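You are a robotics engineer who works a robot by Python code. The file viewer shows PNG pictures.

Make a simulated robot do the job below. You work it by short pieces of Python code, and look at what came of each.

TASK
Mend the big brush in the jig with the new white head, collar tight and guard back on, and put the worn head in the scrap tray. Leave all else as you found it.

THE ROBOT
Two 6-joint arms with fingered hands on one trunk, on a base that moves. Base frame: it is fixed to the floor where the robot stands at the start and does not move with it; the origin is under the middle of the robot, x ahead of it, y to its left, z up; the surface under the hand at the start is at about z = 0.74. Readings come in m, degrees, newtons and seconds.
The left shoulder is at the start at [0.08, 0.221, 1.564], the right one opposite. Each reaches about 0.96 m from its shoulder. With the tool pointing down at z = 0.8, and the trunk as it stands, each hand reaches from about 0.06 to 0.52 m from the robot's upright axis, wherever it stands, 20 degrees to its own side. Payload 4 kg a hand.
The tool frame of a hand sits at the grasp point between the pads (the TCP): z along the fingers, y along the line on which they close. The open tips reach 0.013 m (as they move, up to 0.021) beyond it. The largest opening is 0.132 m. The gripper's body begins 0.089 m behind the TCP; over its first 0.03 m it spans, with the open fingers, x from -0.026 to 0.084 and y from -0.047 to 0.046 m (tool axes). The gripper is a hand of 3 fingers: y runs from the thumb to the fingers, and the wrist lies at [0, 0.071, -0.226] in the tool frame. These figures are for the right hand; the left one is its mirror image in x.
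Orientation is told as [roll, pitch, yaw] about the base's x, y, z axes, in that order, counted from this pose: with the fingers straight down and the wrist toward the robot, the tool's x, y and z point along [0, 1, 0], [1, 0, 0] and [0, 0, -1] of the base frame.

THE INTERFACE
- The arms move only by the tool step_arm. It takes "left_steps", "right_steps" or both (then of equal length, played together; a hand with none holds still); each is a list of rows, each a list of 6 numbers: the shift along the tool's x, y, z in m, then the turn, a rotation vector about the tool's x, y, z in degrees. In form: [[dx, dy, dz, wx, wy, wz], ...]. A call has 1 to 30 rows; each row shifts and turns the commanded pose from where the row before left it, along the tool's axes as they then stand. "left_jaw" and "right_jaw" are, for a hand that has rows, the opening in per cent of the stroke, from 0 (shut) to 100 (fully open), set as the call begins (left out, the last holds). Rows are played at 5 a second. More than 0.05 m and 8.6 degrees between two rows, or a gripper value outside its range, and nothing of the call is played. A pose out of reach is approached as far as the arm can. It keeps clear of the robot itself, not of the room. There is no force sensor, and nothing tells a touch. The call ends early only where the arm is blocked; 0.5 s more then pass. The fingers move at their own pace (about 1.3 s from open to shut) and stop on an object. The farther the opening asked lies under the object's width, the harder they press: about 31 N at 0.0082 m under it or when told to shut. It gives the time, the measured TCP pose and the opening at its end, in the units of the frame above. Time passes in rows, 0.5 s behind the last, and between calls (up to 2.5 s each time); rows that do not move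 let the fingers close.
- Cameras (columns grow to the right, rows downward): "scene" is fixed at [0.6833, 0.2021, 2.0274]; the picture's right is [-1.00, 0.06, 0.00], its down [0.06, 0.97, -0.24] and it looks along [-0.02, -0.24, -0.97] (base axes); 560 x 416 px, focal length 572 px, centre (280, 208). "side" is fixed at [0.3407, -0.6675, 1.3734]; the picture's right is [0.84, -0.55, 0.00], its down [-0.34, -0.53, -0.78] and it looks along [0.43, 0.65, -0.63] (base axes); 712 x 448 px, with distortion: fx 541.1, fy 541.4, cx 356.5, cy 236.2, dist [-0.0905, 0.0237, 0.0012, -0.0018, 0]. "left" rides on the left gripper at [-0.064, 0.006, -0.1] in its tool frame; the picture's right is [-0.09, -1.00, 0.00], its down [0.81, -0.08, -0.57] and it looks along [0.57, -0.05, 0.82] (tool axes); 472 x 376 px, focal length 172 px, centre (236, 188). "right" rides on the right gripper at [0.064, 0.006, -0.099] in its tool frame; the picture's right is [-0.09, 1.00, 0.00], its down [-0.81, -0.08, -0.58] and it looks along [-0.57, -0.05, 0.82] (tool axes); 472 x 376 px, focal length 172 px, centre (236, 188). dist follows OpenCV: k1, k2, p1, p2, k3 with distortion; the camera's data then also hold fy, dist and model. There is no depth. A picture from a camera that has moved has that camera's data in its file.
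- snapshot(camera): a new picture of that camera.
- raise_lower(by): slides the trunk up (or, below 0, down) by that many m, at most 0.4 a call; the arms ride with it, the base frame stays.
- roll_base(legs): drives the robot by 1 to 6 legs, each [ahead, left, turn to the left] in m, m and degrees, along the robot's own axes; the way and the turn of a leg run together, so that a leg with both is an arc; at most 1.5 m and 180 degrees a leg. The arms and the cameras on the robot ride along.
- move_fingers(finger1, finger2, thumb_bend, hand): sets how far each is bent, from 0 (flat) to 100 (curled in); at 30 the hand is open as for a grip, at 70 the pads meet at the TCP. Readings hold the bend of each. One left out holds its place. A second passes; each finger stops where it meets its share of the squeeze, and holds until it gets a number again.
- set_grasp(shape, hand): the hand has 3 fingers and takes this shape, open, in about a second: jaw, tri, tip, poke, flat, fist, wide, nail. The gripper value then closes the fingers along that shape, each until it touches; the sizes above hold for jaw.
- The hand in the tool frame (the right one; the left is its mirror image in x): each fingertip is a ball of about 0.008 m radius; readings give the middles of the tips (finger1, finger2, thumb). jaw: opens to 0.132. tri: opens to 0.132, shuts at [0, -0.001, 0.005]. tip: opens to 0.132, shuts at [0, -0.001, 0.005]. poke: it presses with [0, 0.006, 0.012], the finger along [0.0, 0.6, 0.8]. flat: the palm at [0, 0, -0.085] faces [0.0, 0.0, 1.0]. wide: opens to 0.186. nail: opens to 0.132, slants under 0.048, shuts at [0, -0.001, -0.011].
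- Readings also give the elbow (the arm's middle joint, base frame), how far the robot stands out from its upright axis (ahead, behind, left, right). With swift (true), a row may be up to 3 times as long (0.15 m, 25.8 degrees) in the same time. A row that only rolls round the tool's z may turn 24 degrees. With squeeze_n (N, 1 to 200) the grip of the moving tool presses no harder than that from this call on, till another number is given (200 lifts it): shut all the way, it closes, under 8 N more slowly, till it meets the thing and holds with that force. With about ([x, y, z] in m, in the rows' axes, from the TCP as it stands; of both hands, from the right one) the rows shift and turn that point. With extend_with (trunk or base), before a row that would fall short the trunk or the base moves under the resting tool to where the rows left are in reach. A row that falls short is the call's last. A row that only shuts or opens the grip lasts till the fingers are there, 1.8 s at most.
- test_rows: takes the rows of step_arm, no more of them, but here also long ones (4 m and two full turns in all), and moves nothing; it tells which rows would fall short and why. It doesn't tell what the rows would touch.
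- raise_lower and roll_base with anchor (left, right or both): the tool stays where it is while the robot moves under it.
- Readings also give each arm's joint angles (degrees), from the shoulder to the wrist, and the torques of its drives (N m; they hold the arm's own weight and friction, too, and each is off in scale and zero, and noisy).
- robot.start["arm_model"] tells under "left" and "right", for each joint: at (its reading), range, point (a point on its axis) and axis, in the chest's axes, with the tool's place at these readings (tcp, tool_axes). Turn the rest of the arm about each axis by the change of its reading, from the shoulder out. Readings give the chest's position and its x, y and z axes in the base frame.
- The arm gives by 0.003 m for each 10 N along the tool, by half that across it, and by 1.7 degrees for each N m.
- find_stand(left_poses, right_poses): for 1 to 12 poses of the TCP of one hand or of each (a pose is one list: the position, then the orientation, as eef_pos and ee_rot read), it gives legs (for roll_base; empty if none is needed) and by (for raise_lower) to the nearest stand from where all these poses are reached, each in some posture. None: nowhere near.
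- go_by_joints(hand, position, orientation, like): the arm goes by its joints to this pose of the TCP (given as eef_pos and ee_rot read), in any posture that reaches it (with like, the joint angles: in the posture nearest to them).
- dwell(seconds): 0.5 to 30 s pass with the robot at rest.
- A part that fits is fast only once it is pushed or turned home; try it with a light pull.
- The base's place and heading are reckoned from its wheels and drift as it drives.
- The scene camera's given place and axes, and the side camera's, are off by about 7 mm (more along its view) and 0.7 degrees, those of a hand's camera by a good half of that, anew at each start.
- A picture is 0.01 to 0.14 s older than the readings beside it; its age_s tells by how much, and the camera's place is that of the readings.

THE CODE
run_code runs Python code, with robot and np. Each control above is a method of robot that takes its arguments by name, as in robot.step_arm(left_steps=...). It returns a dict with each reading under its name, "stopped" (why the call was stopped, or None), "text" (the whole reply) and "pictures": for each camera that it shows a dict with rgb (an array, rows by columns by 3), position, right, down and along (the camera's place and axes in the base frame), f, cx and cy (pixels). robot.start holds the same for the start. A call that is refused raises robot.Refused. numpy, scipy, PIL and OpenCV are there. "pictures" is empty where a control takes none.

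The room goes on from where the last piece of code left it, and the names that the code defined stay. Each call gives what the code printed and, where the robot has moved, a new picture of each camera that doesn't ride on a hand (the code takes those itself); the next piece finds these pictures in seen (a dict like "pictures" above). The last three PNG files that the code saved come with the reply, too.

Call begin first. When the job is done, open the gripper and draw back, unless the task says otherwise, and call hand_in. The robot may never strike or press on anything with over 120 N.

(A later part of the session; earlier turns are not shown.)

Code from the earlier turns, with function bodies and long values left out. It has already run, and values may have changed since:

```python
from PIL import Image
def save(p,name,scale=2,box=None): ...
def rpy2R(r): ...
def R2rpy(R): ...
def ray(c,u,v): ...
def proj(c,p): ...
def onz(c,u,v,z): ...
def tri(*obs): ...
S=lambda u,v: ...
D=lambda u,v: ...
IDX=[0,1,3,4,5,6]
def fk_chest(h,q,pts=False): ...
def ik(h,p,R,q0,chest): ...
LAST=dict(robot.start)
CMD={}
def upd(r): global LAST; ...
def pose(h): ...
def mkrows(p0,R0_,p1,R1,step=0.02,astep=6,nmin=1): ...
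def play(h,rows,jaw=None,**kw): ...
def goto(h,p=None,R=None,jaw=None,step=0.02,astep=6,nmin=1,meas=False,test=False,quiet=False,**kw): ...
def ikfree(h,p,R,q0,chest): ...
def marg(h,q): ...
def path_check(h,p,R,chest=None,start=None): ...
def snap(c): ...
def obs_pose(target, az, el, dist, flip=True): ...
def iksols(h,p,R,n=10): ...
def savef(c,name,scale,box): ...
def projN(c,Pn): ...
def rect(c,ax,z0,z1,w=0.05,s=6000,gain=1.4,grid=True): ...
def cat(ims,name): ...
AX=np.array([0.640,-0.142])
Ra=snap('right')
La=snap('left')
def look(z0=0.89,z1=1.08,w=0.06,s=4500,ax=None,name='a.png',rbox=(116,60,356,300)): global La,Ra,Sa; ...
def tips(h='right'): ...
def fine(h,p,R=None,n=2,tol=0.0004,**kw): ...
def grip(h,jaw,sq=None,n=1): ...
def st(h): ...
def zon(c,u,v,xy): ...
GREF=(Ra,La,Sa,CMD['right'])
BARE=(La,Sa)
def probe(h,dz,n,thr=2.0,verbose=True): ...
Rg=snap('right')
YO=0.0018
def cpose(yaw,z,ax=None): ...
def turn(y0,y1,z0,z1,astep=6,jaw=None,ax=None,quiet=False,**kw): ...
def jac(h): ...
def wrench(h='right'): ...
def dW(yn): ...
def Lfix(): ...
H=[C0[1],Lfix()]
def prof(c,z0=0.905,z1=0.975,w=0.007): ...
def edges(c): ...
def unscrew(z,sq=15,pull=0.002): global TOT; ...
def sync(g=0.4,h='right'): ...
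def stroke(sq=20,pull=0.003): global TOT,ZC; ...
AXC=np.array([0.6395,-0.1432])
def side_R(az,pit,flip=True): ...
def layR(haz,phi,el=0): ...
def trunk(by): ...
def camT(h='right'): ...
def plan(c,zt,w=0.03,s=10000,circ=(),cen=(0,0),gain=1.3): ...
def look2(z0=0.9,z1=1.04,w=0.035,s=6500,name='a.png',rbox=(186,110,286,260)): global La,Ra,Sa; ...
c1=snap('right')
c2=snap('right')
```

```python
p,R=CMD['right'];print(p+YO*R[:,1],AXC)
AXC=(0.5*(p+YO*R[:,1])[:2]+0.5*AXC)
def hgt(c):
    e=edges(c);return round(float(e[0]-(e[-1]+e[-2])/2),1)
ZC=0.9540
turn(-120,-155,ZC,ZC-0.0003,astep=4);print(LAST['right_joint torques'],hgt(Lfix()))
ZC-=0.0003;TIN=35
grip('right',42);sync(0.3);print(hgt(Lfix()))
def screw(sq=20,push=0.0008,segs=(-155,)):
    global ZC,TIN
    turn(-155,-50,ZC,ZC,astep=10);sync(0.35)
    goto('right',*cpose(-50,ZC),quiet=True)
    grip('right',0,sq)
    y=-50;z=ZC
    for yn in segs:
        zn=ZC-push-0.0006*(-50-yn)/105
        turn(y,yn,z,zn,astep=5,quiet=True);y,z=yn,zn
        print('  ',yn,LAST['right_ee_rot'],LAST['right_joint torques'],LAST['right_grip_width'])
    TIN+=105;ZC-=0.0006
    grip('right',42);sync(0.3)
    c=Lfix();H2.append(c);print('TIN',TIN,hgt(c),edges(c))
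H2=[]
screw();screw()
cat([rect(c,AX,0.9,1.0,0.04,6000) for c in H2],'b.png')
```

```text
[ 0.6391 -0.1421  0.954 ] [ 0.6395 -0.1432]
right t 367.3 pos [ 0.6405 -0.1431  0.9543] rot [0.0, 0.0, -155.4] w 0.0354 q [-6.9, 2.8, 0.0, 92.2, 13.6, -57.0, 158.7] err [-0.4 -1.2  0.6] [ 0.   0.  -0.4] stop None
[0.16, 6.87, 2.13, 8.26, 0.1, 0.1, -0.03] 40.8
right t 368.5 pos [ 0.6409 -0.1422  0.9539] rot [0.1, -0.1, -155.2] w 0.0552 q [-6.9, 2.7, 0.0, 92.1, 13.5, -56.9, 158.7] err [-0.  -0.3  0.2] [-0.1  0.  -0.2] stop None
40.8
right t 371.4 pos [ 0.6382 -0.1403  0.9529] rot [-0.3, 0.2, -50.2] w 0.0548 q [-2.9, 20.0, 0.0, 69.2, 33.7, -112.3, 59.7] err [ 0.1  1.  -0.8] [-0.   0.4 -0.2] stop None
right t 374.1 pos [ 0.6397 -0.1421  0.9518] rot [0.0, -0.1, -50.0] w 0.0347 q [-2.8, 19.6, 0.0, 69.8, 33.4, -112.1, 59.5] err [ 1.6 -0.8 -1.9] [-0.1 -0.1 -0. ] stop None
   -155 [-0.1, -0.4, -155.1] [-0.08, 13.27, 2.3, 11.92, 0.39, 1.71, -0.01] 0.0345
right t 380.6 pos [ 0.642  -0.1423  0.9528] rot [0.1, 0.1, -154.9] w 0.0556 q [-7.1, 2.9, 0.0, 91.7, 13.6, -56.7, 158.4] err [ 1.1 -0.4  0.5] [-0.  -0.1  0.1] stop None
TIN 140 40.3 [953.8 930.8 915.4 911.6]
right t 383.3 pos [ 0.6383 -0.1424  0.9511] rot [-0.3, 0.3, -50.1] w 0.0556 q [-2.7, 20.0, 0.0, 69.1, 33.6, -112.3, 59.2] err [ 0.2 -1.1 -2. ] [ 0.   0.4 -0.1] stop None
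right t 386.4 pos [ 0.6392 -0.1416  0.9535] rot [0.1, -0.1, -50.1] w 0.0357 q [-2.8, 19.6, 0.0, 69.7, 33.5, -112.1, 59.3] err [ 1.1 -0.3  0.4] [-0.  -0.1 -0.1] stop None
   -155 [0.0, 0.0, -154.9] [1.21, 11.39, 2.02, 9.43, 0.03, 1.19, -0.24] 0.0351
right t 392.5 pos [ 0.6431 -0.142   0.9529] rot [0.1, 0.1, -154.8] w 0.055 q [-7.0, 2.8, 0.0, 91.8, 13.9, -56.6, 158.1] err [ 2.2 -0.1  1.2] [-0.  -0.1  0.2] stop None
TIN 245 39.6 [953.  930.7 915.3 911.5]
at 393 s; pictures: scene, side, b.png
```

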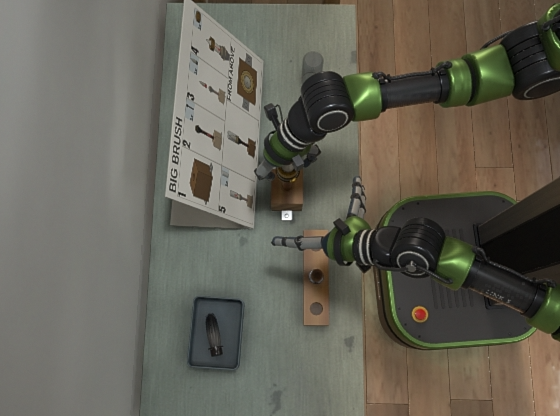

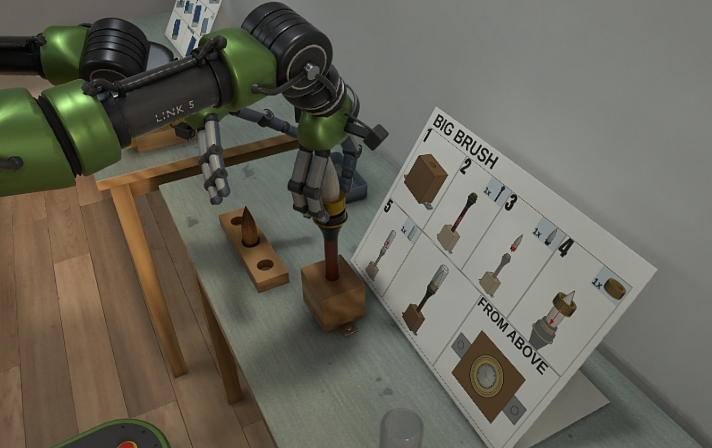

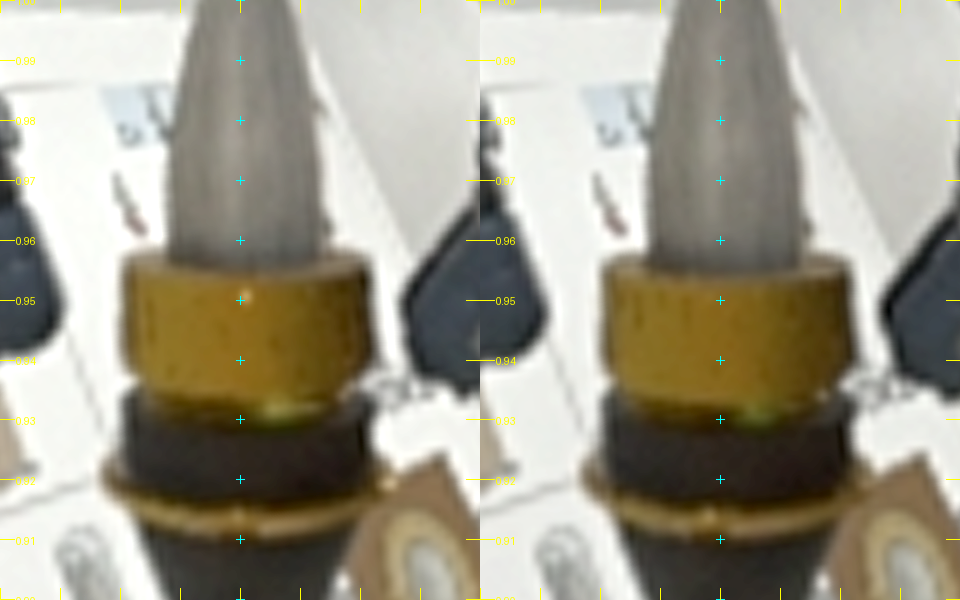

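```python
H2=[]
for i in range(6):
    screw(push=0.0018)
    if hgt(H2[-1])<35.6: break
cat([rect(c,AX,0.9,1.0,0.03,5000) for c in H2],'b.png')
```

```text
right t 395.4 pos [ 0.6388 -0.142   0.9534] rot [0.1, -0.1, -50.0] w 0.0547 q [-2.9, 19.8, 0.0, 69.4, 33.6, -111.9, 59.3] err [ 0.7 -0.7  0.9] [-0.  -0.1  0. ] stop None
right t 397.4 pos [ 0.6374 -0.1415  0.9529] rot [0.1, 0.0, -50.1] w 0.0354 q [-2.9, 19.6, 0.0, 69.6, 33.5, -111.9, 59.4] err [-0.7 -0.2  0.4] [ 0.1 -0.1 -0.1] stop None
   -155 [0.3, -0.2, -155.1] [-0.15, 9.44, 2.11, 9.14, 0.16, 1.04, -0.08] 0.0352
right t 403.3 pos [ 0.6431 -0.1428  0.9514] rot [0.3, 0.1, -154.9] w 0.0557 q [-7.1, 2.9, 0.0, 91.2, 13.5, -56.1, 158.2] err [ 2.2 -0.9  1.3] [-0.2 -0.2  0.1] stop None
TIN 350 38.9 [952.2 930.3 915.3 911.3]
right t 406.0 pos [ 0.6392 -0.1412  0.9507] rot [-0.1, 0.2, -49.7] w 0.0562 q [-2.9, 20.1, 0.0, 68.6, 33.5, -112.0, 59.0] err [ 1.1  0.1 -1.2] [0.1 0.2 0.3] stop None
right t 407.8 pos [ 0.6386 -0.14    0.9508] rot [0.1, -0.1, -50.0] w 0.0348 q [-3.0, 19.7, 0.0, 69.4, 33.4, -111.8, 59.3] err [ 0.5  1.3 -1.1] [-0.  -0.1  0. ] stop None
   -155 [0.0, -0.1, -155.0] [-1.27, 10.37, 1.88, 9.8, 0.53, 1.2, 0.03] 0.0352
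right t 413.9 pos [ 0.6432 -0.1415  0.9497] rot [0.2, 0.2, -154.9] w 0.0553 q [-7.0, 2.9, 0.0, 91.1, 13.8, -55.9, 158.1] err [2.3 0.4 0.2] [-0.1 -0.3  0.1] stop None
TIN 455 38.4 [951.8 930.1 915.3 911.5]
right t 416.7 pos [ 0.6384 -0.1426  0.9524] rot [0.3, 0.1, -49.9] w 0.0553 q [-2.7, 19.7, 0.0, 69.5, 33.6, -112.0, 59.0] err [ 0.3 -1.3  1.1] [ 0.3 -0.2  0.1] stop None
right t 418.5 pos [ 0.6389 -0.14    0.9509] rot [0.2, -0.1, -49.8] w 0.0351 q [-2.9, 19.7, 0.0, 69.4, 33.5, -111.9, 59.0] err [ 0.8  1.3 -0.4] [ 0.1 -0.2  0.2] stop None
   -155 [0.1, -0.1, -154.7] [-1.11, 9.08, 2.35, 8.61, 0.75, 1.06, 0.14] 0.035
right t 424.6 pos [ 0.643  -0.1406  0.9497] rot [0.1, -0.1, -154.8] w 0.0555 q [-7.2, 3.1, 0.0, 90.9, 13.6, -56.0, 158.3] err [2.1 1.3 0.8] [-0.1  0.   0.2] stop None
TIN 560 37.8 [951.1 929.7 915.1 911.6]
right t 427.3 pos [ 0.6394 -0.1392  0.9509] rot [0.1, -0.1, -50.2] w 0.0555 q [-3.1, 19.8, 0.0, 69.1, 33.6, -111.5, 59.5] err [1.3 2.1 0.2] [-0.  -0.1 -0.2] stop None
right t 429.1 pos [ 0.6391 -0.1401  0.95  ] rot [0.0, -0.1, -50.2] w 0.0339 q [-3.0, 19.9, 0.0, 68.9, 33.5, -111.5, 59.3] err [ 1.   1.2 -0.7] [-0.1 -0.1 -0.2] stop None
   -155 [0.2, 0.0, -154.9] [-1.61, 7.02, 1.99, 7.56, 0.7, 0.25, 0.26] 0.0336
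right t 434.9 pos [ 0.6421 -0.1414  0.9466] rot [0.2, 0.1, -154.9] w 0.055 q [-7.1, 2.8, 0.0, 90.9, 13.7, -55.8, 158.1] err [ 1.2  0.5 -1.7] [-0.1 -0.2  0.1] stop None
TIN 665 37.0 [950.3 929.2 915.3 911.2]
Traceback (most recent call last):
  File "code55", line 4, in <module>
    screw(push=0.0018)
    ~~~~~^^^^^^^^^^^^^
  File "code54", line 12, in screw
    turn(-155,-50,ZC,ZC,astep=10);sync(0.35)
    ~~~~^^^^^^^^^^^^^^^^^^^^^^^^^
  File "code21", line 10, in turn
    CMD['right']=(p0,Ra_);ok=play('right',rows,jaw,**kw)
                             ~~~~^^^^^^^^^^^^^^^^^^^^^^^
  File "code4", line 24, in play
    r=upd(robot.step_arm(**a,**kw))
          ~~~~~~~~~~~~~~^^^^^^^^^^
Refused: row 1 steps farther than a row can; nothing moved
at 435 s; pictures: scene, side
```

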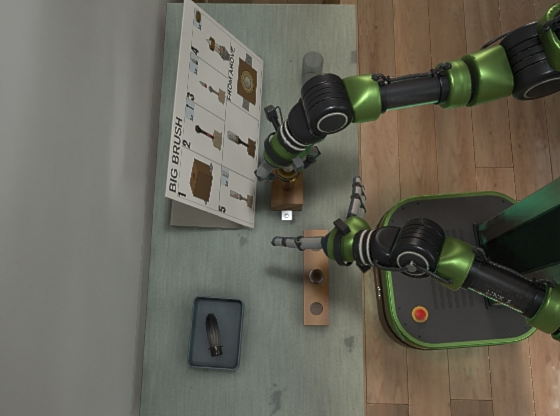

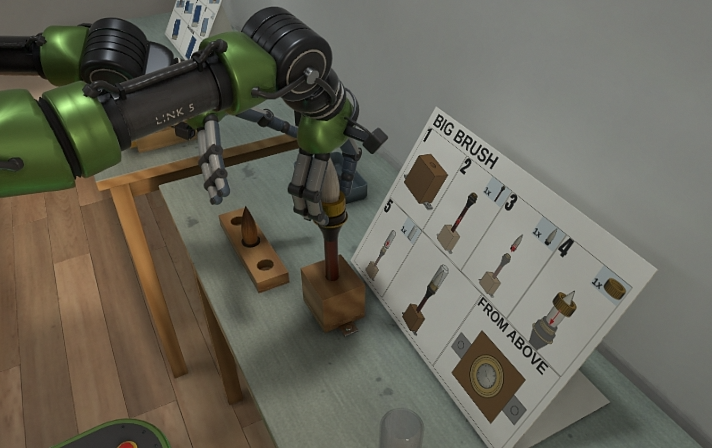

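```python
p,R=cpose(-155,0.9483);CMD['right']=(p,R);sync(0.4);print(CMD['right'][0],ZC,TIN)
def screw(sq=20,push=0.0015,segs=(-155,)):
    global ZC,TIN
    turn(-155,-50,ZC,ZC,astep=8,quiet=True);sync(0.35)
    goto('right',*cpose(-50,ZC),quiet=True)
    grip('right',0,sq)
    y=-50;z=ZC
    for yn in segs:
        zn=ZC-push-0.0006*(-50-yn)/105
        turn(y,yn,z,zn,astep=5,quiet=True);y,z=yn,zn
        print('  ',yn,LAST['right_ee_rot'],LAST['right_joint torques'],LAST['right_grip_width'])
    TIN+=105;ZC-=0.0006
    grip('right',42);sync(0.3)
    c=Lfix();H2.append(c);print('TIN',TIN,hgt(c),edges(c))
H2=[]
for i in range(3):
    screw()
    if hgt(H2[-1])<35.3: break
cat([rect(c,AX,0.9,1.0,0.03,6000) for c in H2+[H[0]]],'b.png')
```

```text
[ 0.6414 -0.1417  0.9476] 0.9500999999999997 665
right t 440.3 pos [ 0.6384 -0.1414  0.9504] rot [-0.3, -0.3, -49.9] w 0.0353 q [-3.1, 19.9, 0.0, 68.8, 33.1, -111.7, 59.2] err [ 0.3 -0.1  0.3] [-0.4  0.   0.1] stop None
   -155 [0.1, -0.2, -155.0] [-0.17, 9.6, 2.14, 9.36, 0.23, 1.02, -0.09] 0.035
right t 446.1 pos [ 0.6421 -0.141   0.9483] rot [0.1, -0.2, -155.0] w 0.0548 q [-7.0, 3.1, 0.0, 90.8, 13.8, -56.3, 158.2] err [1.2 0.9 0.3] [-0.2  0.1  0. ] stop None
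TIN 770 36.4 [949.9 928.5 915.3 911.7]
right t 451.2 pos [ 0.6388 -0.1414  0.9503] rot [0.0, 0.0, -49.9] w 0.0336 q [-2.9, 19.9, 0.0, 68.8, 33.4, -111.6, 59.0] err [ 0.7 -0.1  0.8] [0.  0.  0.1] stop None
   -155 [0.2, 0.0, -154.9] [-0.04, 9.45, 2.11, 9.01, 0.11, 1.04, -0.09] 0.0343
right t 457.1 pos [ 0.6432 -0.1422  0.9479] rot [0.2, -0.1, -154.9] w 0.0556 q [-7.0, 3.1, 0.0, 90.6, 13.7, -55.8, 158.1] err [ 2.3 -0.3  0.5] [-0.2  0.   0.1] stop None
TIN 875 35.8 [949.1 928.  915.3 911.3]
right t 462.8 pos [ 0.6396 -0.1404  0.948 ] rot [0.2, -0.2, -50.0] w 0.0353 q [-2.9, 20.0, 0.0, 68.3, 33.4, -111.2, 58.8] err [ 1.5  0.9 -0.9] [-0.  -0.3  0. ] stop None
   -155 [0.2, -0.1, -155.2] [-1.77, 9.56, 2.27, 8.08, 1.04, 0.92, 0.22] 0.0352
right t 468.8 pos [ 0.6437 -0.1419  0.9464] rot [0.4, 0.1, -155.2] w 0.0554 q [-7.1, 3.0, 0.0, 90.4, 13.5, -55.4, 158.3] err [ 2.8 -0.  -0.4] [-0.3 -0.3 -0.2] stop None
TIN 980 35.2 [948.6 927.8 915.2 911.5]
at 469 s; pictures: scene, side, b.png
```

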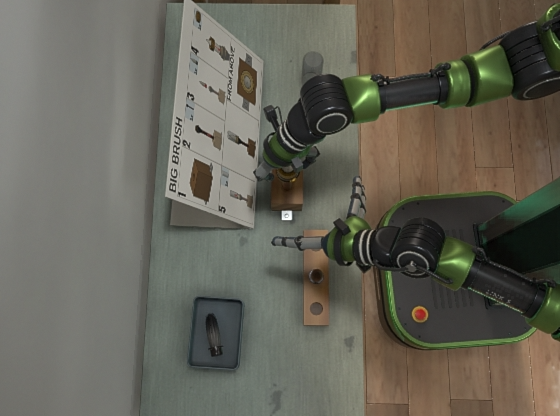

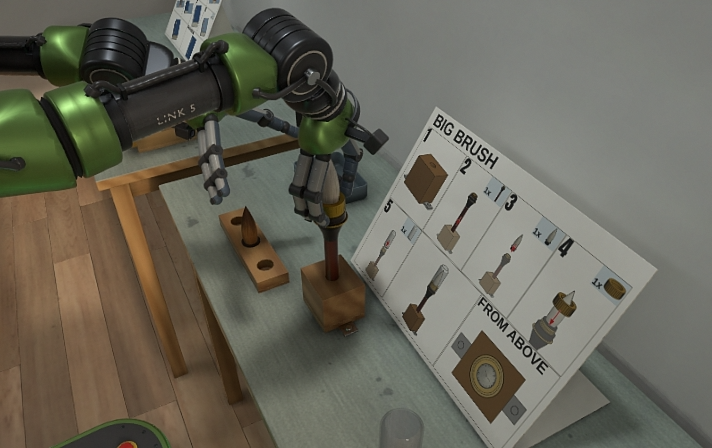

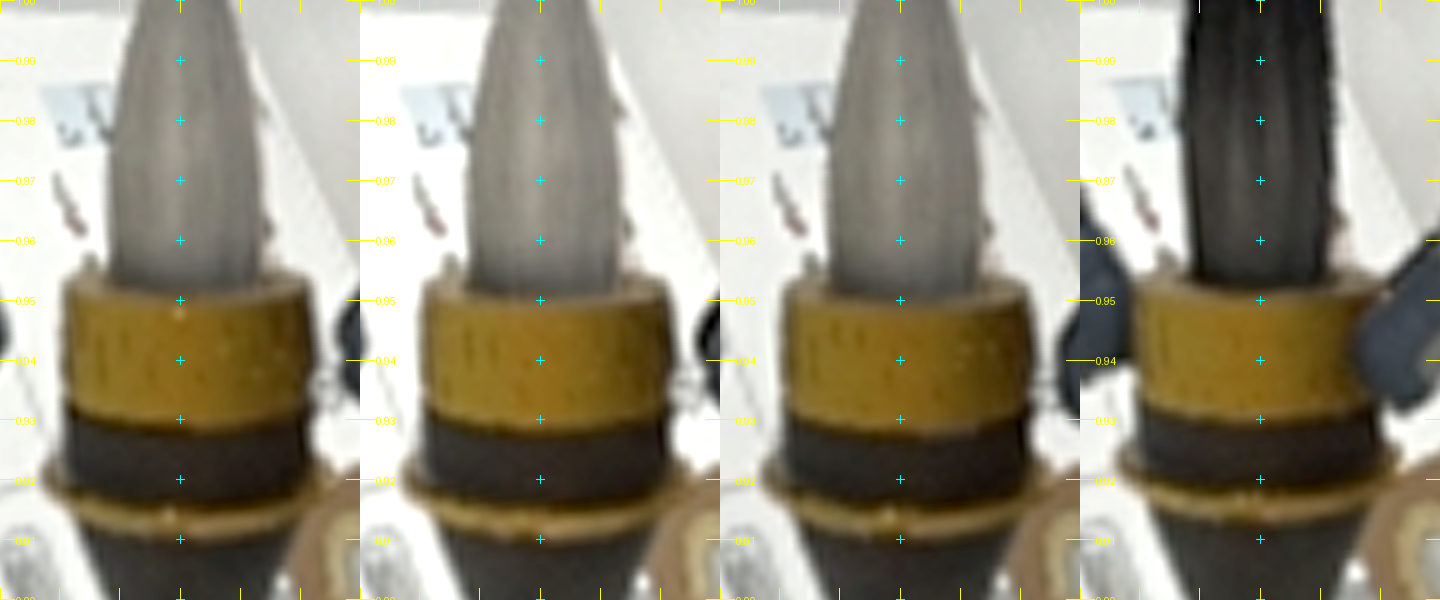

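```python
turn(-155,-50,ZC,ZC,astep=8,quiet=True);sync(0.35);goto('right',*cpose(-50,ZC),quiet=True)
YS=list(range(-60,-156,-10))
FR={};y=-50
for yn in YS:
    turn(y,yn,ZC,ZC,astep=5,quiet=True);y=yn;FR[yn]=(np.array(LAST['right_joint torques']),LAST['right_ee_rot'][2])
sync(0.3)
turn(y,-50,ZC,ZC,astep=8,quiet=True);sync(0.3);goto('right',*cpose(-50,ZC),quiet=True)
def final(sq,lim=0.65):
    grip('right',0,sq);y=-50;z=ZC;hits=0
    for yn in YS:
        zn=ZC-0.001-0.0006*(-50-yn)/105
        turn(y,yn,z,zn,astep=4,quiet=True);y,z=yn,zn
        d=np.array(LAST['right_joint torques'])-FR[yn][0];W=np.linalg.solve(jac('right').T,d[IDX])
        lag=LAST['right_ee_rot'][2]-yn
        print(yn,'lag %.1f'%lag,'W',np.round(W,2),'w',LAST['right_grip_width'],LAST['right_bend'])
        if -W[5]>lim and lag>0.7: break
    return y
YE=final(28)
look2(0.9,1.04,0.035,6500)
```

```text
right t 486.6 pos [ 0.638  -0.1399  0.9487] rot [-0.1, -0.1, -50.3] w 0.0351 q [-3.0, 19.8, 0.0, 68.7, 33.5, -111.3, 59.3] err [-0.1  1.4  0.4] [-0.1  0.  -0.3] stop None
-60 lag 0.0 W [ 1.84  1.64 -2.11 -0.25  0.5   0.03] w 0.0346 [60.0, 59.0, 60.0]
-70 lag 0.1 W [ 0.27  1.32 -1.93 -0.36  0.01  0.1 ] w 0.0345 [60.0, 59.0, 60.0]
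-80 lag 0.1 W [ 2.88  0.31 -0.78 -0.08  0.79  0.27] w 0.0345 [60.0, 59.0, 60.0]
-90 lag -0.2 W [-2.65  0.73  0.69 -0.2  -0.44 -0.25] w 0.0345 [60.0, 59.0, 60.0]
-100 lag 0.0 W [-4.14 -0.32 -0.37 -0.05 -0.38 -0.2 ] w 0.0344 [60.0, 59.0, 60.0]
-110 lag 0.2 W [-3.61  0.02  0.91 -0.21  0.04 -0.08] w 0.0344 [60.0, 60.0, 60.0]
-120 lag 0.3 W [-2.44 -2.09  1.31  0.12 -0.09 -0.04] w 0.0344 [60.0, 60.0, 60.0]
-130 lag 0.2 W [ 2.44  0.7   0.62 -0.21  0.66  0.05] w 0.0344 [60.0, 59.0, 60.0]
-140 lag 0.5 W [ 0.35  1.41  0.42 -0.19  0.31 -0.15] w 0.0345 [60.0, 59.0, 60.0]
-150 lag 0.8 W [-0.52  2.13 -2.51  0.19 -0.13 -0.27] w 0.0347 [60.0, 59.0, 60.0]
at 498 s; pictures: scene, side, a.png
```

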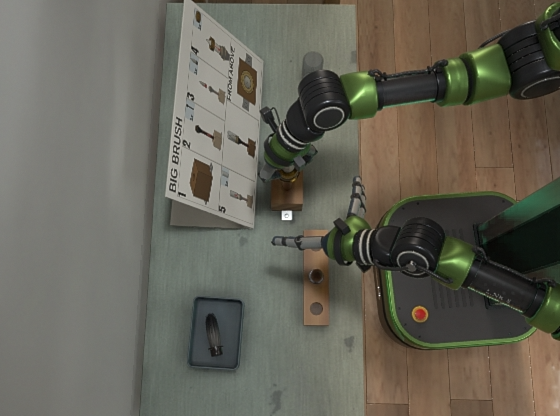

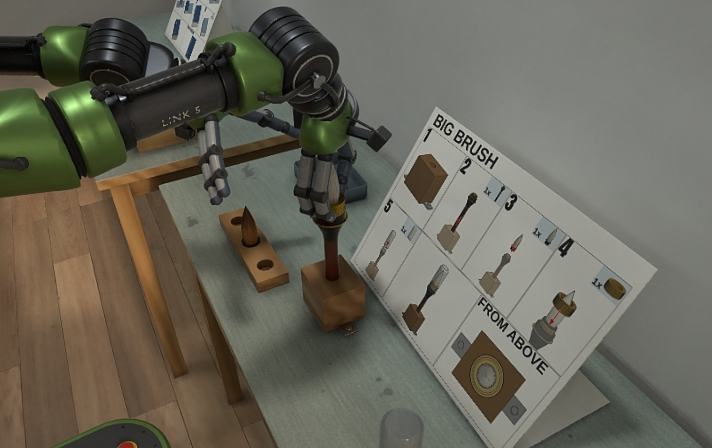

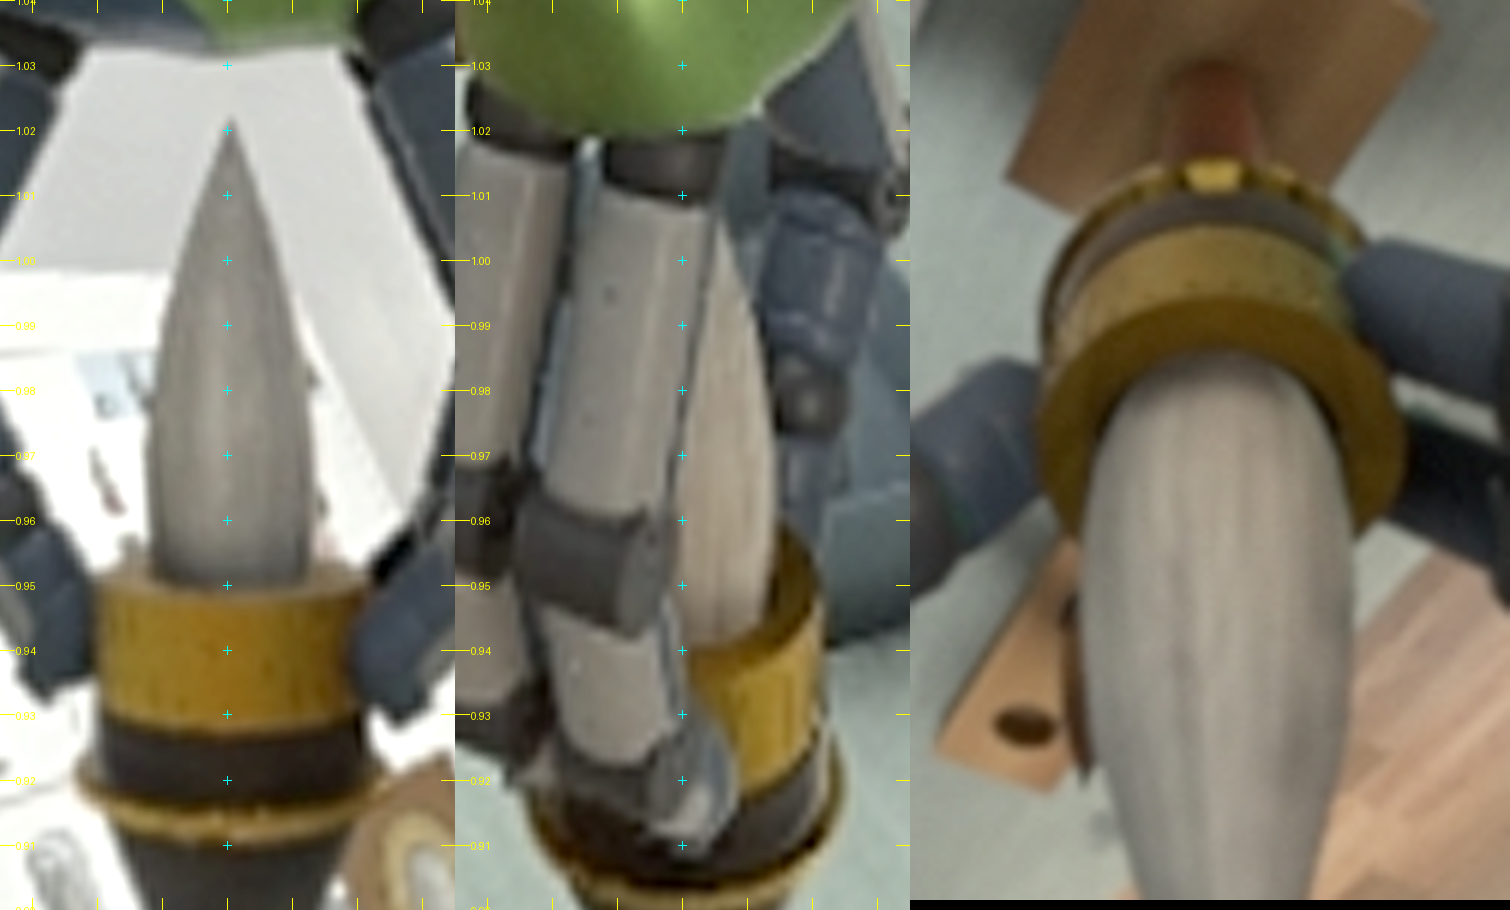

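```python
grip('right',42);sync(0.3);print(hgt(Lfix()));ZC-=0.0006
turn(-150,-100,ZC,ZC,astep=8,quiet=True);sync(0.3)
turn(-100,-110,ZC,ZC,astep=5,quiet=True);sync(0.3);goto('right',*cpose(-110,ZC),quiet=True)
def base(yn):
    ks=sorted(FR);return np.array([np.interp(yn,ks,[FR[k][0][i] for k in ks]) for i in range(7)])
grip('right',0,30);y=-110;TP=[snap('right')]
for yn in range(-115,-151,-5):
    turn(y,yn,ZC-0.0005,ZC-0.0005,astep=2.5,quiet=True);y=yn
    d=np.array(LAST['right_joint torques'])-base(yn);W=np.linalg.solve(jac('right').T,d[IDX])
    lag=LAST['right_ee_rot'][2]-yn
    print(yn,'lag %.1f'%lag,'W',np.round(W,2),'d',d,'w',LAST['right_grip_width'],LAST['right_bend'])
    TP.append(snap('right'))
    if -W[5]>0.7 or lag>1.6: break
YE=y
cat([Image.fromarray(np.clip(255*(c['rgb']/255.)**0.8*1.3,0,255).astype(np.uint8)).crop((196,125,276,215)).resize((480,540),Image.BICUBIC) for c in (TP[0],TP[len(TP)//2],TP[-1])],'a.png')
```

```text
right t 498.8 pos [ 0.6417 -0.1407  0.9463] rot [0.2, -0.2, -149.6] w 0.0554 q [-6.4, 3.3, 0.0, 90.3, 17.8, -57.4, 151.3] err [ 0.8  1.  -0.4] [-0.3  0.1  0.4] stop None
34.5
right t 503.3 pos [ 0.6414 -0.1429  0.9474] rot [-0.1, 0.0, -110.3] w 0.0343 q [-1.6, 8.5, 0.0, 84.0, 37.6, -78.1, 108.7] err [ 1.5 -1.9 -0.3] [ 0.   0.1 -0.3] stop None
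-115 lag 0.5 W [-2.21 -0.66  0.87  0.11  0.23 -0.29] d [ 0.425 -1.195  0.325 -0.455  0.035 -0.465  0.55 ] w 0.0343 [61.0, 59.0, 60.0]
-120 lag 0.7 W [-3.53 -1.18  4.57  0.44 -0.09 -0.25] d [ 0.51  0.04 -0.09  0.97  0.47 -0.38  0.5 ] w 0.0343 [60.0, 59.0, 60.0]
-125 lag 1.0 W [ 0.03  1.2   0.1  -0.01  0.56 -0.25] d [-0.3   -0.465 -0.185 -0.505  0.285 -0.33   0.55 ] w 0.0344 [61.0, 59.0, 60.0]
-130 lag 1.2 W [-4.4   3.73  1.35 -0.27  0.14 -0.69] d [-1.38 -2.08 -0.2  -0.64  0.69 -0.72  1.01] w 0.0345 [61.0, 59.0, 60.0]
-135 lag 1.0 W [-7.51  5.83  0.89  0.02  0.14 -0.06] d [-3.22  -4.065 -0.315 -1.495  1.53  -1.73   0.975] w 0.0339 [62.0, 59.0, 60.0]
-140 lag 0.8 W [-8.36  8.37  3.24  0.04  0.32 -0.32] d [-4.19 -3.51 -0.5  -0.86  2.25 -1.84  1.47] w 0.0331 [63.0, 59.0, 60.0]
-145 lag 1.1 W [-5.93  8.39  0.54  0.59  0.69 -0.19] d [-4.145 -3.565 -0.185 -1.67   2.695 -1.785  1.645] w 0.033 [64.0, 59.0, 60.0]
-150 lag 1.5 W [-4.32 13.17  1.64  0.39  0.82 -0.44] d [-6.   -1.83 -0.1  -0.82  3.59 -1.36  2.04] w 0.0325 [64.0, 58.0, 60.0]
at 510 s; pictures: scene, side, a.png
```

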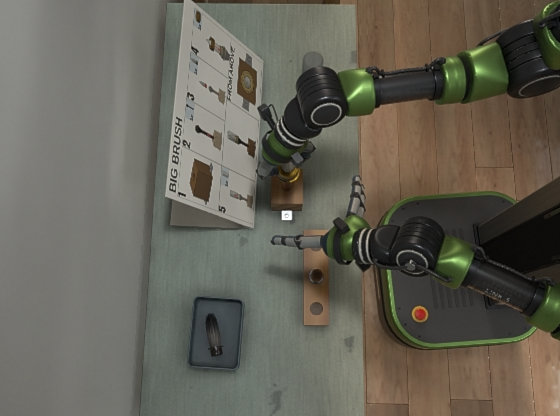

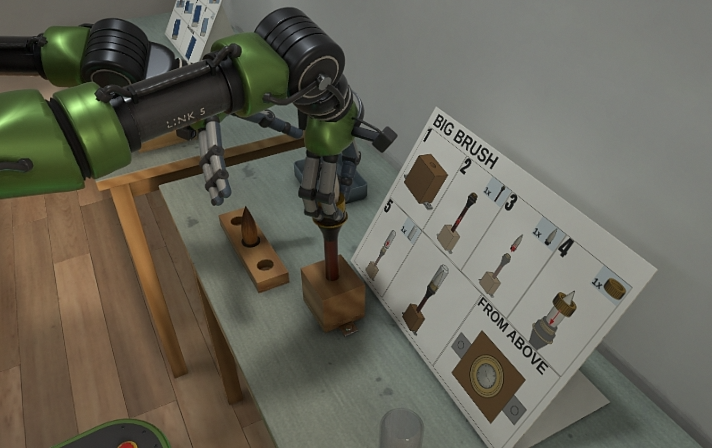

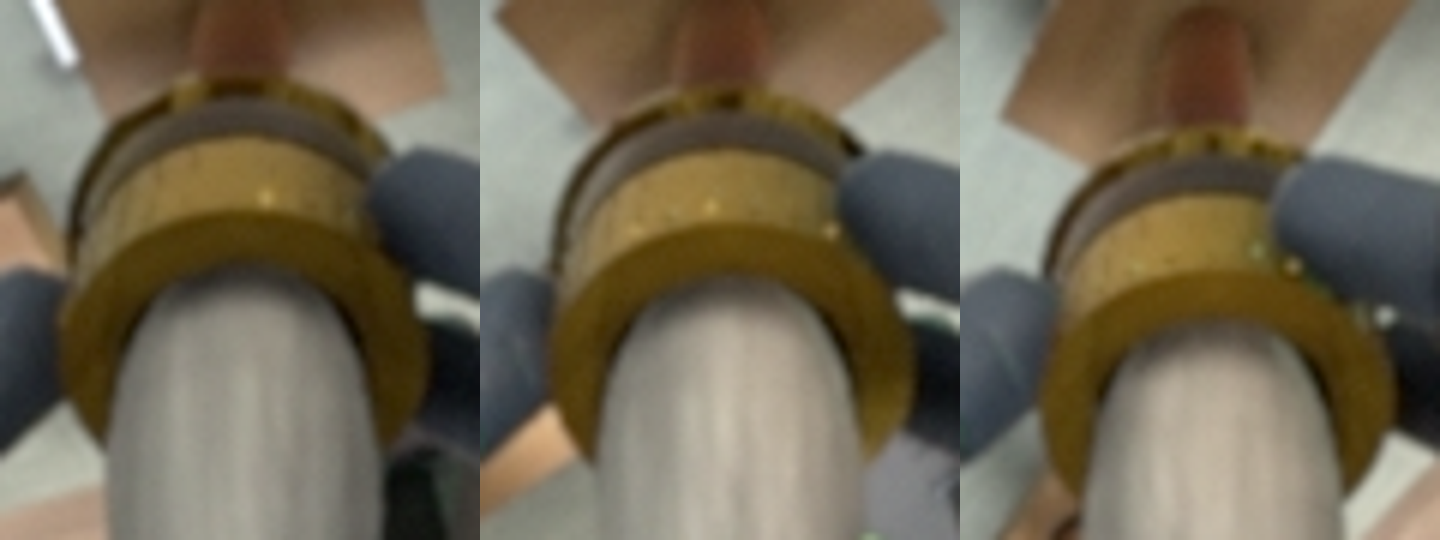

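```python
grip('right',55);sync(0.5)
goto('right',*cpose(-150,ZC));sync(0.3)
def avg(cam,n=1):
    return Lfix() if cam=='left' else snap(cam)
T0=(Lfix(),snap('side'),snap('right'));print(hgt(T0[0]),edges(T0[0]))
turn(-150,-100,ZC,ZC,astep=8,quiet=True);sync(0.3)
turn(-100,-110,ZC,ZC,astep=5,quiet=True);sync(0.3);goto('right',*cpose(-110,ZC),quiet=True)
grip('right',0,31);y=-110
for yn in range(-114,-127,-4):
    turn(y,yn,ZC-0.0005,ZC-0.0005,astep=2,quiet=True);y=yn
    d=np.array(LAST['right_joint torques'])-base(yn);W=np.linalg.solve(jac('right').T,d[IDX])
    lag=LAST['right_ee_rot'][2]-yn
    print(yn,'lag %.1f'%lag,'W',np.round(W,2),'d',d,'w',LAST['right_grip_width'],LAST['right_bend'])
    if np.linalg.norm(W[:2])>10: break
grip('right',55);sync(0.5)
turn(y,-150,ZC,ZC,astep=6);sync(0.3)
T1=(Lfix(),snap('side'),snap('right'));print(hgt(T1[0]),edges(T1[0]))
cat([rect(c,AX,0.79,1.04,0.03,4000) for c in (BARE[0],T0[0],T1[0],BARE[1],T1[1])],'a.png')
cat([Image.fromarray(np.clip(255*(c['rgb']/255.)**0.8*1.3,0,255).astype(np.uint8)).crop((196,125,276,215)).resize((720,810),Image.BICUBIC) for c in (T0[2],T1[2])],'b.png')
```

```text
right t 511.0 pos [ 0.6425 -0.1413  0.9479] rot [-0.1, -0.2, -149.8] w 0.0742 q [-6.1, 3.4, 0.0, 90.4, 18.0, -57.8, 151.3] err [1.6 0.4 0.7] [-0.   0.2  0.2] stop None
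right t 511.7 pos [ 0.6407 -0.1425  0.9465] rot [-0.1, -0.2, -149.8] w 0.0731 q [-6.0, 3.2, 0.0, 90.5, 18.2, -57.7, 151.1] err [-0.2 -0.8 -1.2] [-0.   0.2  0.2] stop None
34.5 [948.1 927.9 915.7 911.5]
right t 516.8 pos [ 0.6403 -0.1418  0.9463] rot [0.2, -0.1, -110.3] w 0.0341 q [-1.8, 8.3, 0.0, 84.2, 37.3, -77.8, 108.7] err [ 0.4 -0.8 -1.4] [-0.2 -0.2 -0.3] stop None
-114 lag 0.2 W [-0.9  -1.87  3.    0.5   0.18 -0.08] d [ 0.87   0.642 -0.236  0.722  0.28  -0.18   0.304] w 0.0339 [60.0, 60.0, 60.0]
-118 lag 0.7 W [-0.61  1.25  1.13 -0.04  0.48 -0.18] d [-0.45  -0.306 -0.092 -0.196  0.33  -0.4    0.498] w 0.0339 [61.0, 59.0, 60.0]
-122 lag 0.8 W [-2.96 -0.78  2.8   0.54  0.03 -0.33] d [ 0.456 -0.536 -0.17   0.332  0.548 -0.356  0.64 ] w 0.0341 [61.0, 59.0, 60.0]
-126 lag 1.0 W [-1.16  2.7   0.56  0.11  0.52 -0.37] d [-0.972 -0.878 -0.14  -0.544  0.774 -0.478  0.82 ] w 0.0341 [61.0, 59.0, 60.0]
right t 521.0 pos [ 0.6412 -0.142   0.9469] rot [0.0, -0.1, -126.1] w 0.0726 q [-3.0, 5.9, 0.0, 87.2, 32.3, -68.7, 123.7] err [ 0.8 -0.8 -0.3] [-0.1  0.1 -0.1] stop None
right t 522.3 pos [ 0.6416 -0.1422  0.9474] rot [-0.3, 0.0, -150.2] w 0.0727 q [-6.1, 3.1, 0.0, 90.5, 18.0, -57.3, 151.5] err [ 0.7 -0.5 -0.3] [ 0.3  0.1 -0.2] stop None
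34.6 [948.2 927.8 915.6 911.6]
at 522 s; pictures: scene, side, a.png, b.png
```

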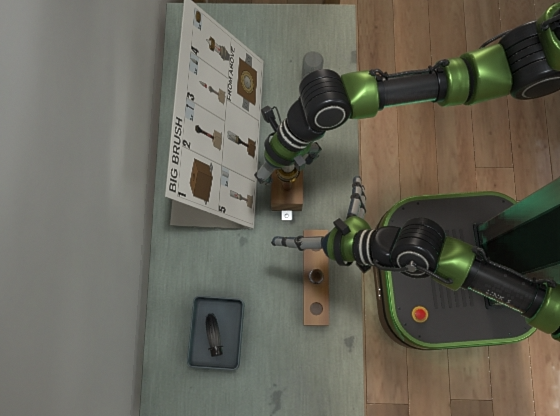

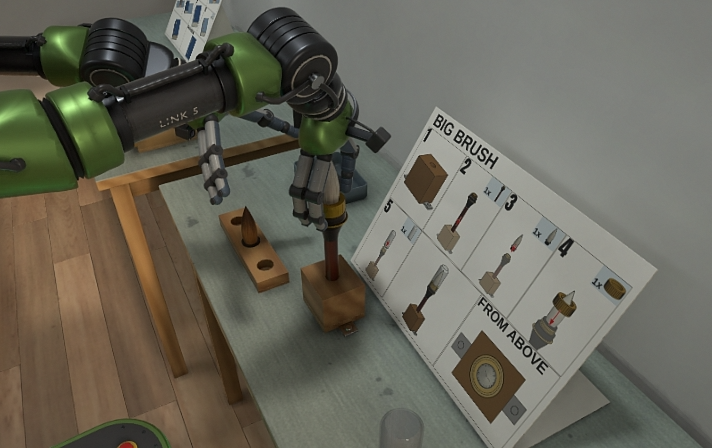

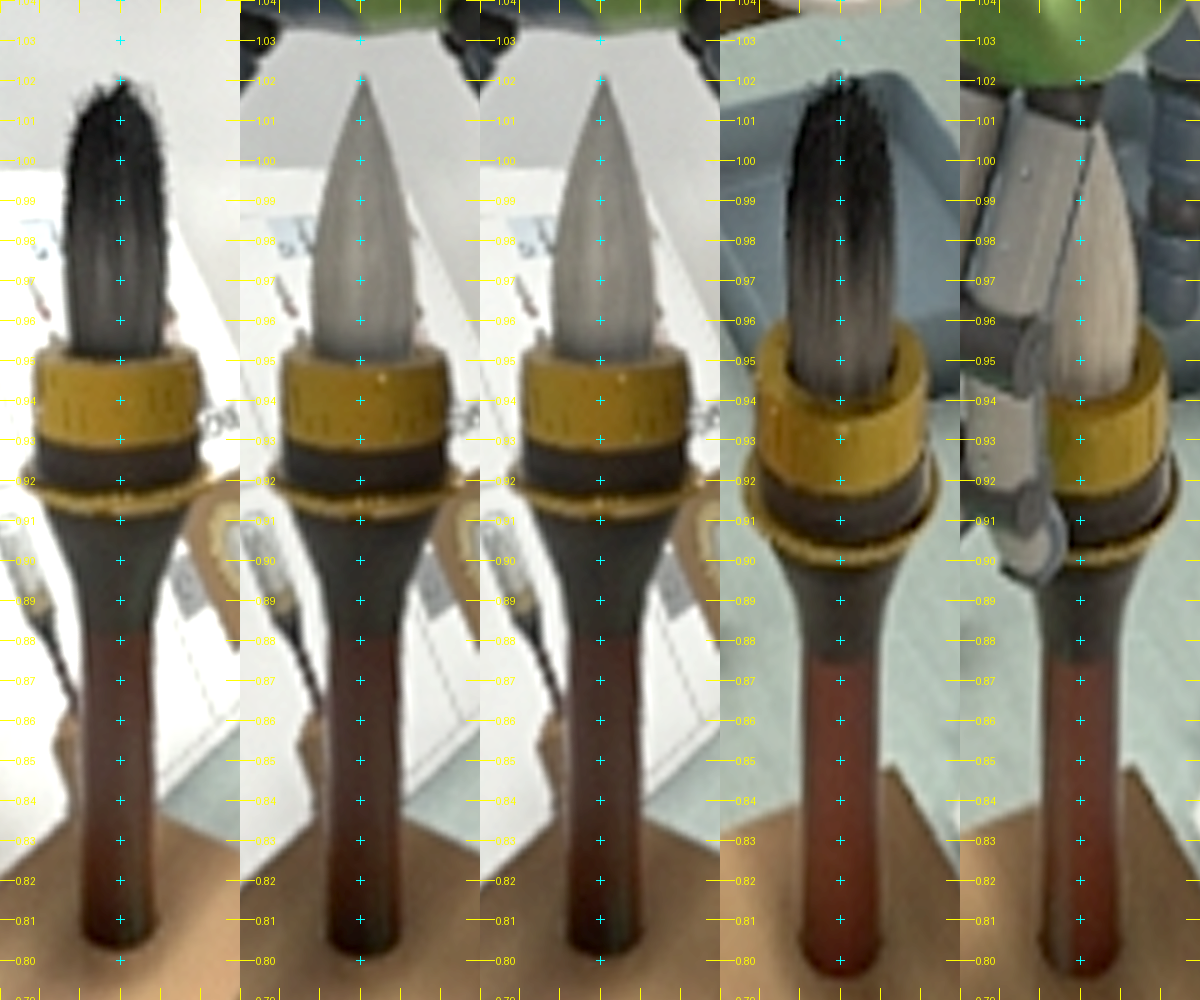

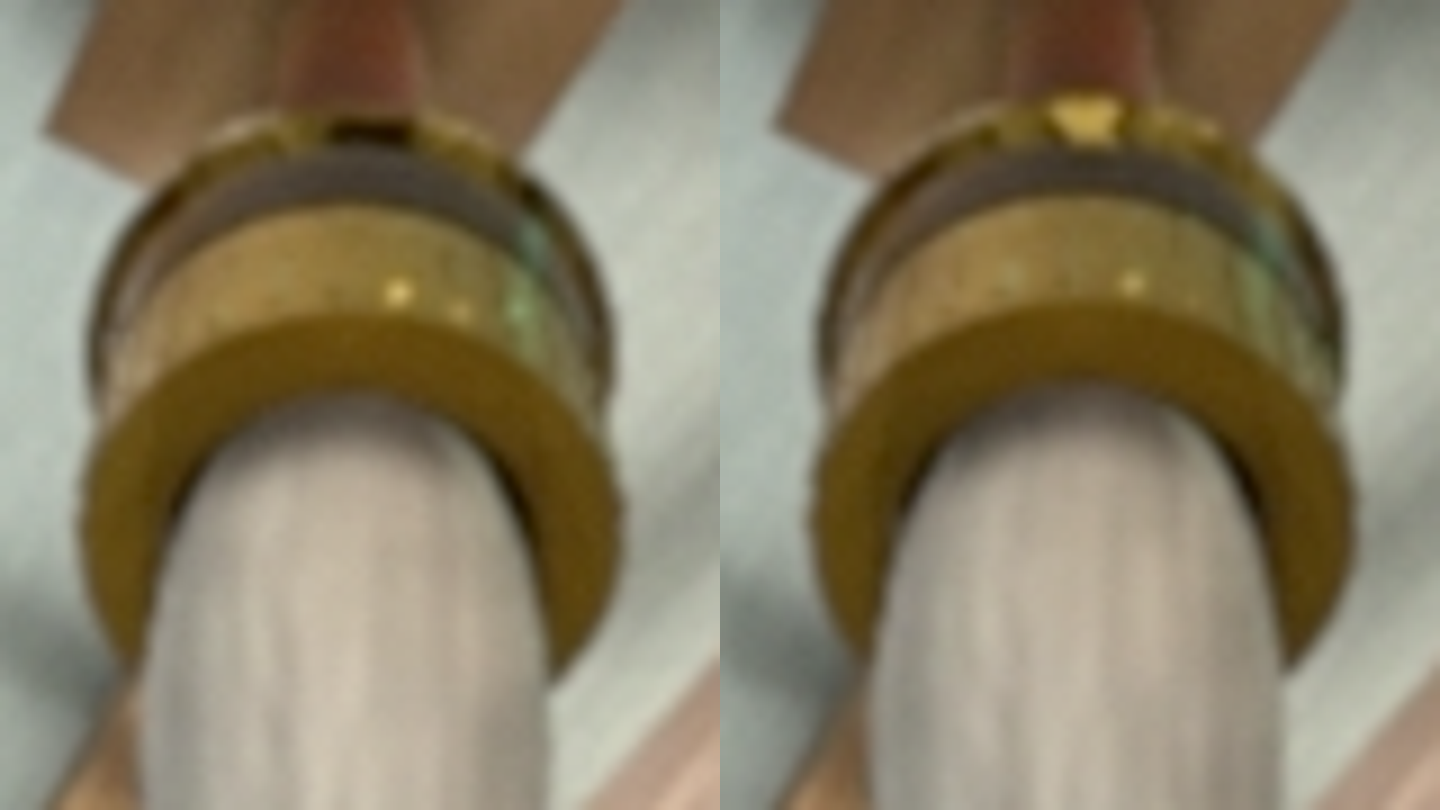

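```python
goto('right',[*CMD['right'][0][:2],1.06],step=0.01);sync(0.3)
goto('right',[0.58,-0.30,1.05],[0,0,-120],jaw=55);sync(0.3)
goto('right',[0.5605,-0.4212,0.90]);sync(0.3)
c0=snap('right')
goto('right',[0.5605,-0.4212,0.805],step=0.008)
c1=snap('right')
cat([plan(c,0.068,w=0.035,s=7000,circ=(0.0235,),cen=(-0.0012,0.0017)) for c in (GREF[0],Rg,c1)],'a.png')
cat([Image.fromarray(np.clip(255*(c['rgb']/255.)**0.8*1.3,0,255).astype(np.uint8)).crop((176,100,296,280)).resize((600,900),Image.BICUBIC) for c in (GREF[0],Rg,c1)],'b.png')
```

```text
right t 525.6 pos [ 0.6417 -0.1466  1.0616] rot [-0.2, 0.1, -150.2] w 0.0726 q [-5.8, 5.2, 0.0, 107.3, 15.8, -75.4, 157.1] err [ 0.6 -4.7  1.6] [ 0.1 -0.  -0.1] stop None
right t 528.1 pos [ 0.5801 -0.2985  1.0499] rot [0.0, -0.1, -119.8] w 0.0726 q [20.9, 2.8, 0.0, 108.2, 40.2, -100.3, 110.4] err [ 0.1  1.5 -0.1] [-0.1  0.   0.2] stop None
right t 530.9 pos [ 0.5598 -0.422   0.8991] rot [0.0, -0.1, -119.8] w 0.0726 q [37.3, 9.0, 0.0, 75.3, 39.6, -90.3, 80.7] err [-0.7 -0.8 -0.9] [-0.1  0.   0.1] stop None
right t 533.9 pos [ 0.5607 -0.4211  0.8041] rot [0.0, -0.1, -119.8] w 0.0726 q [36.9, 16.2, 0.0, 48.2, 41.4, -74.8, 67.9] err [ 0.2  0.1 -0.9] [-0.   0.   0.1] stop None
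at 534 s; pictures: scene, side, a.png, b.png
```

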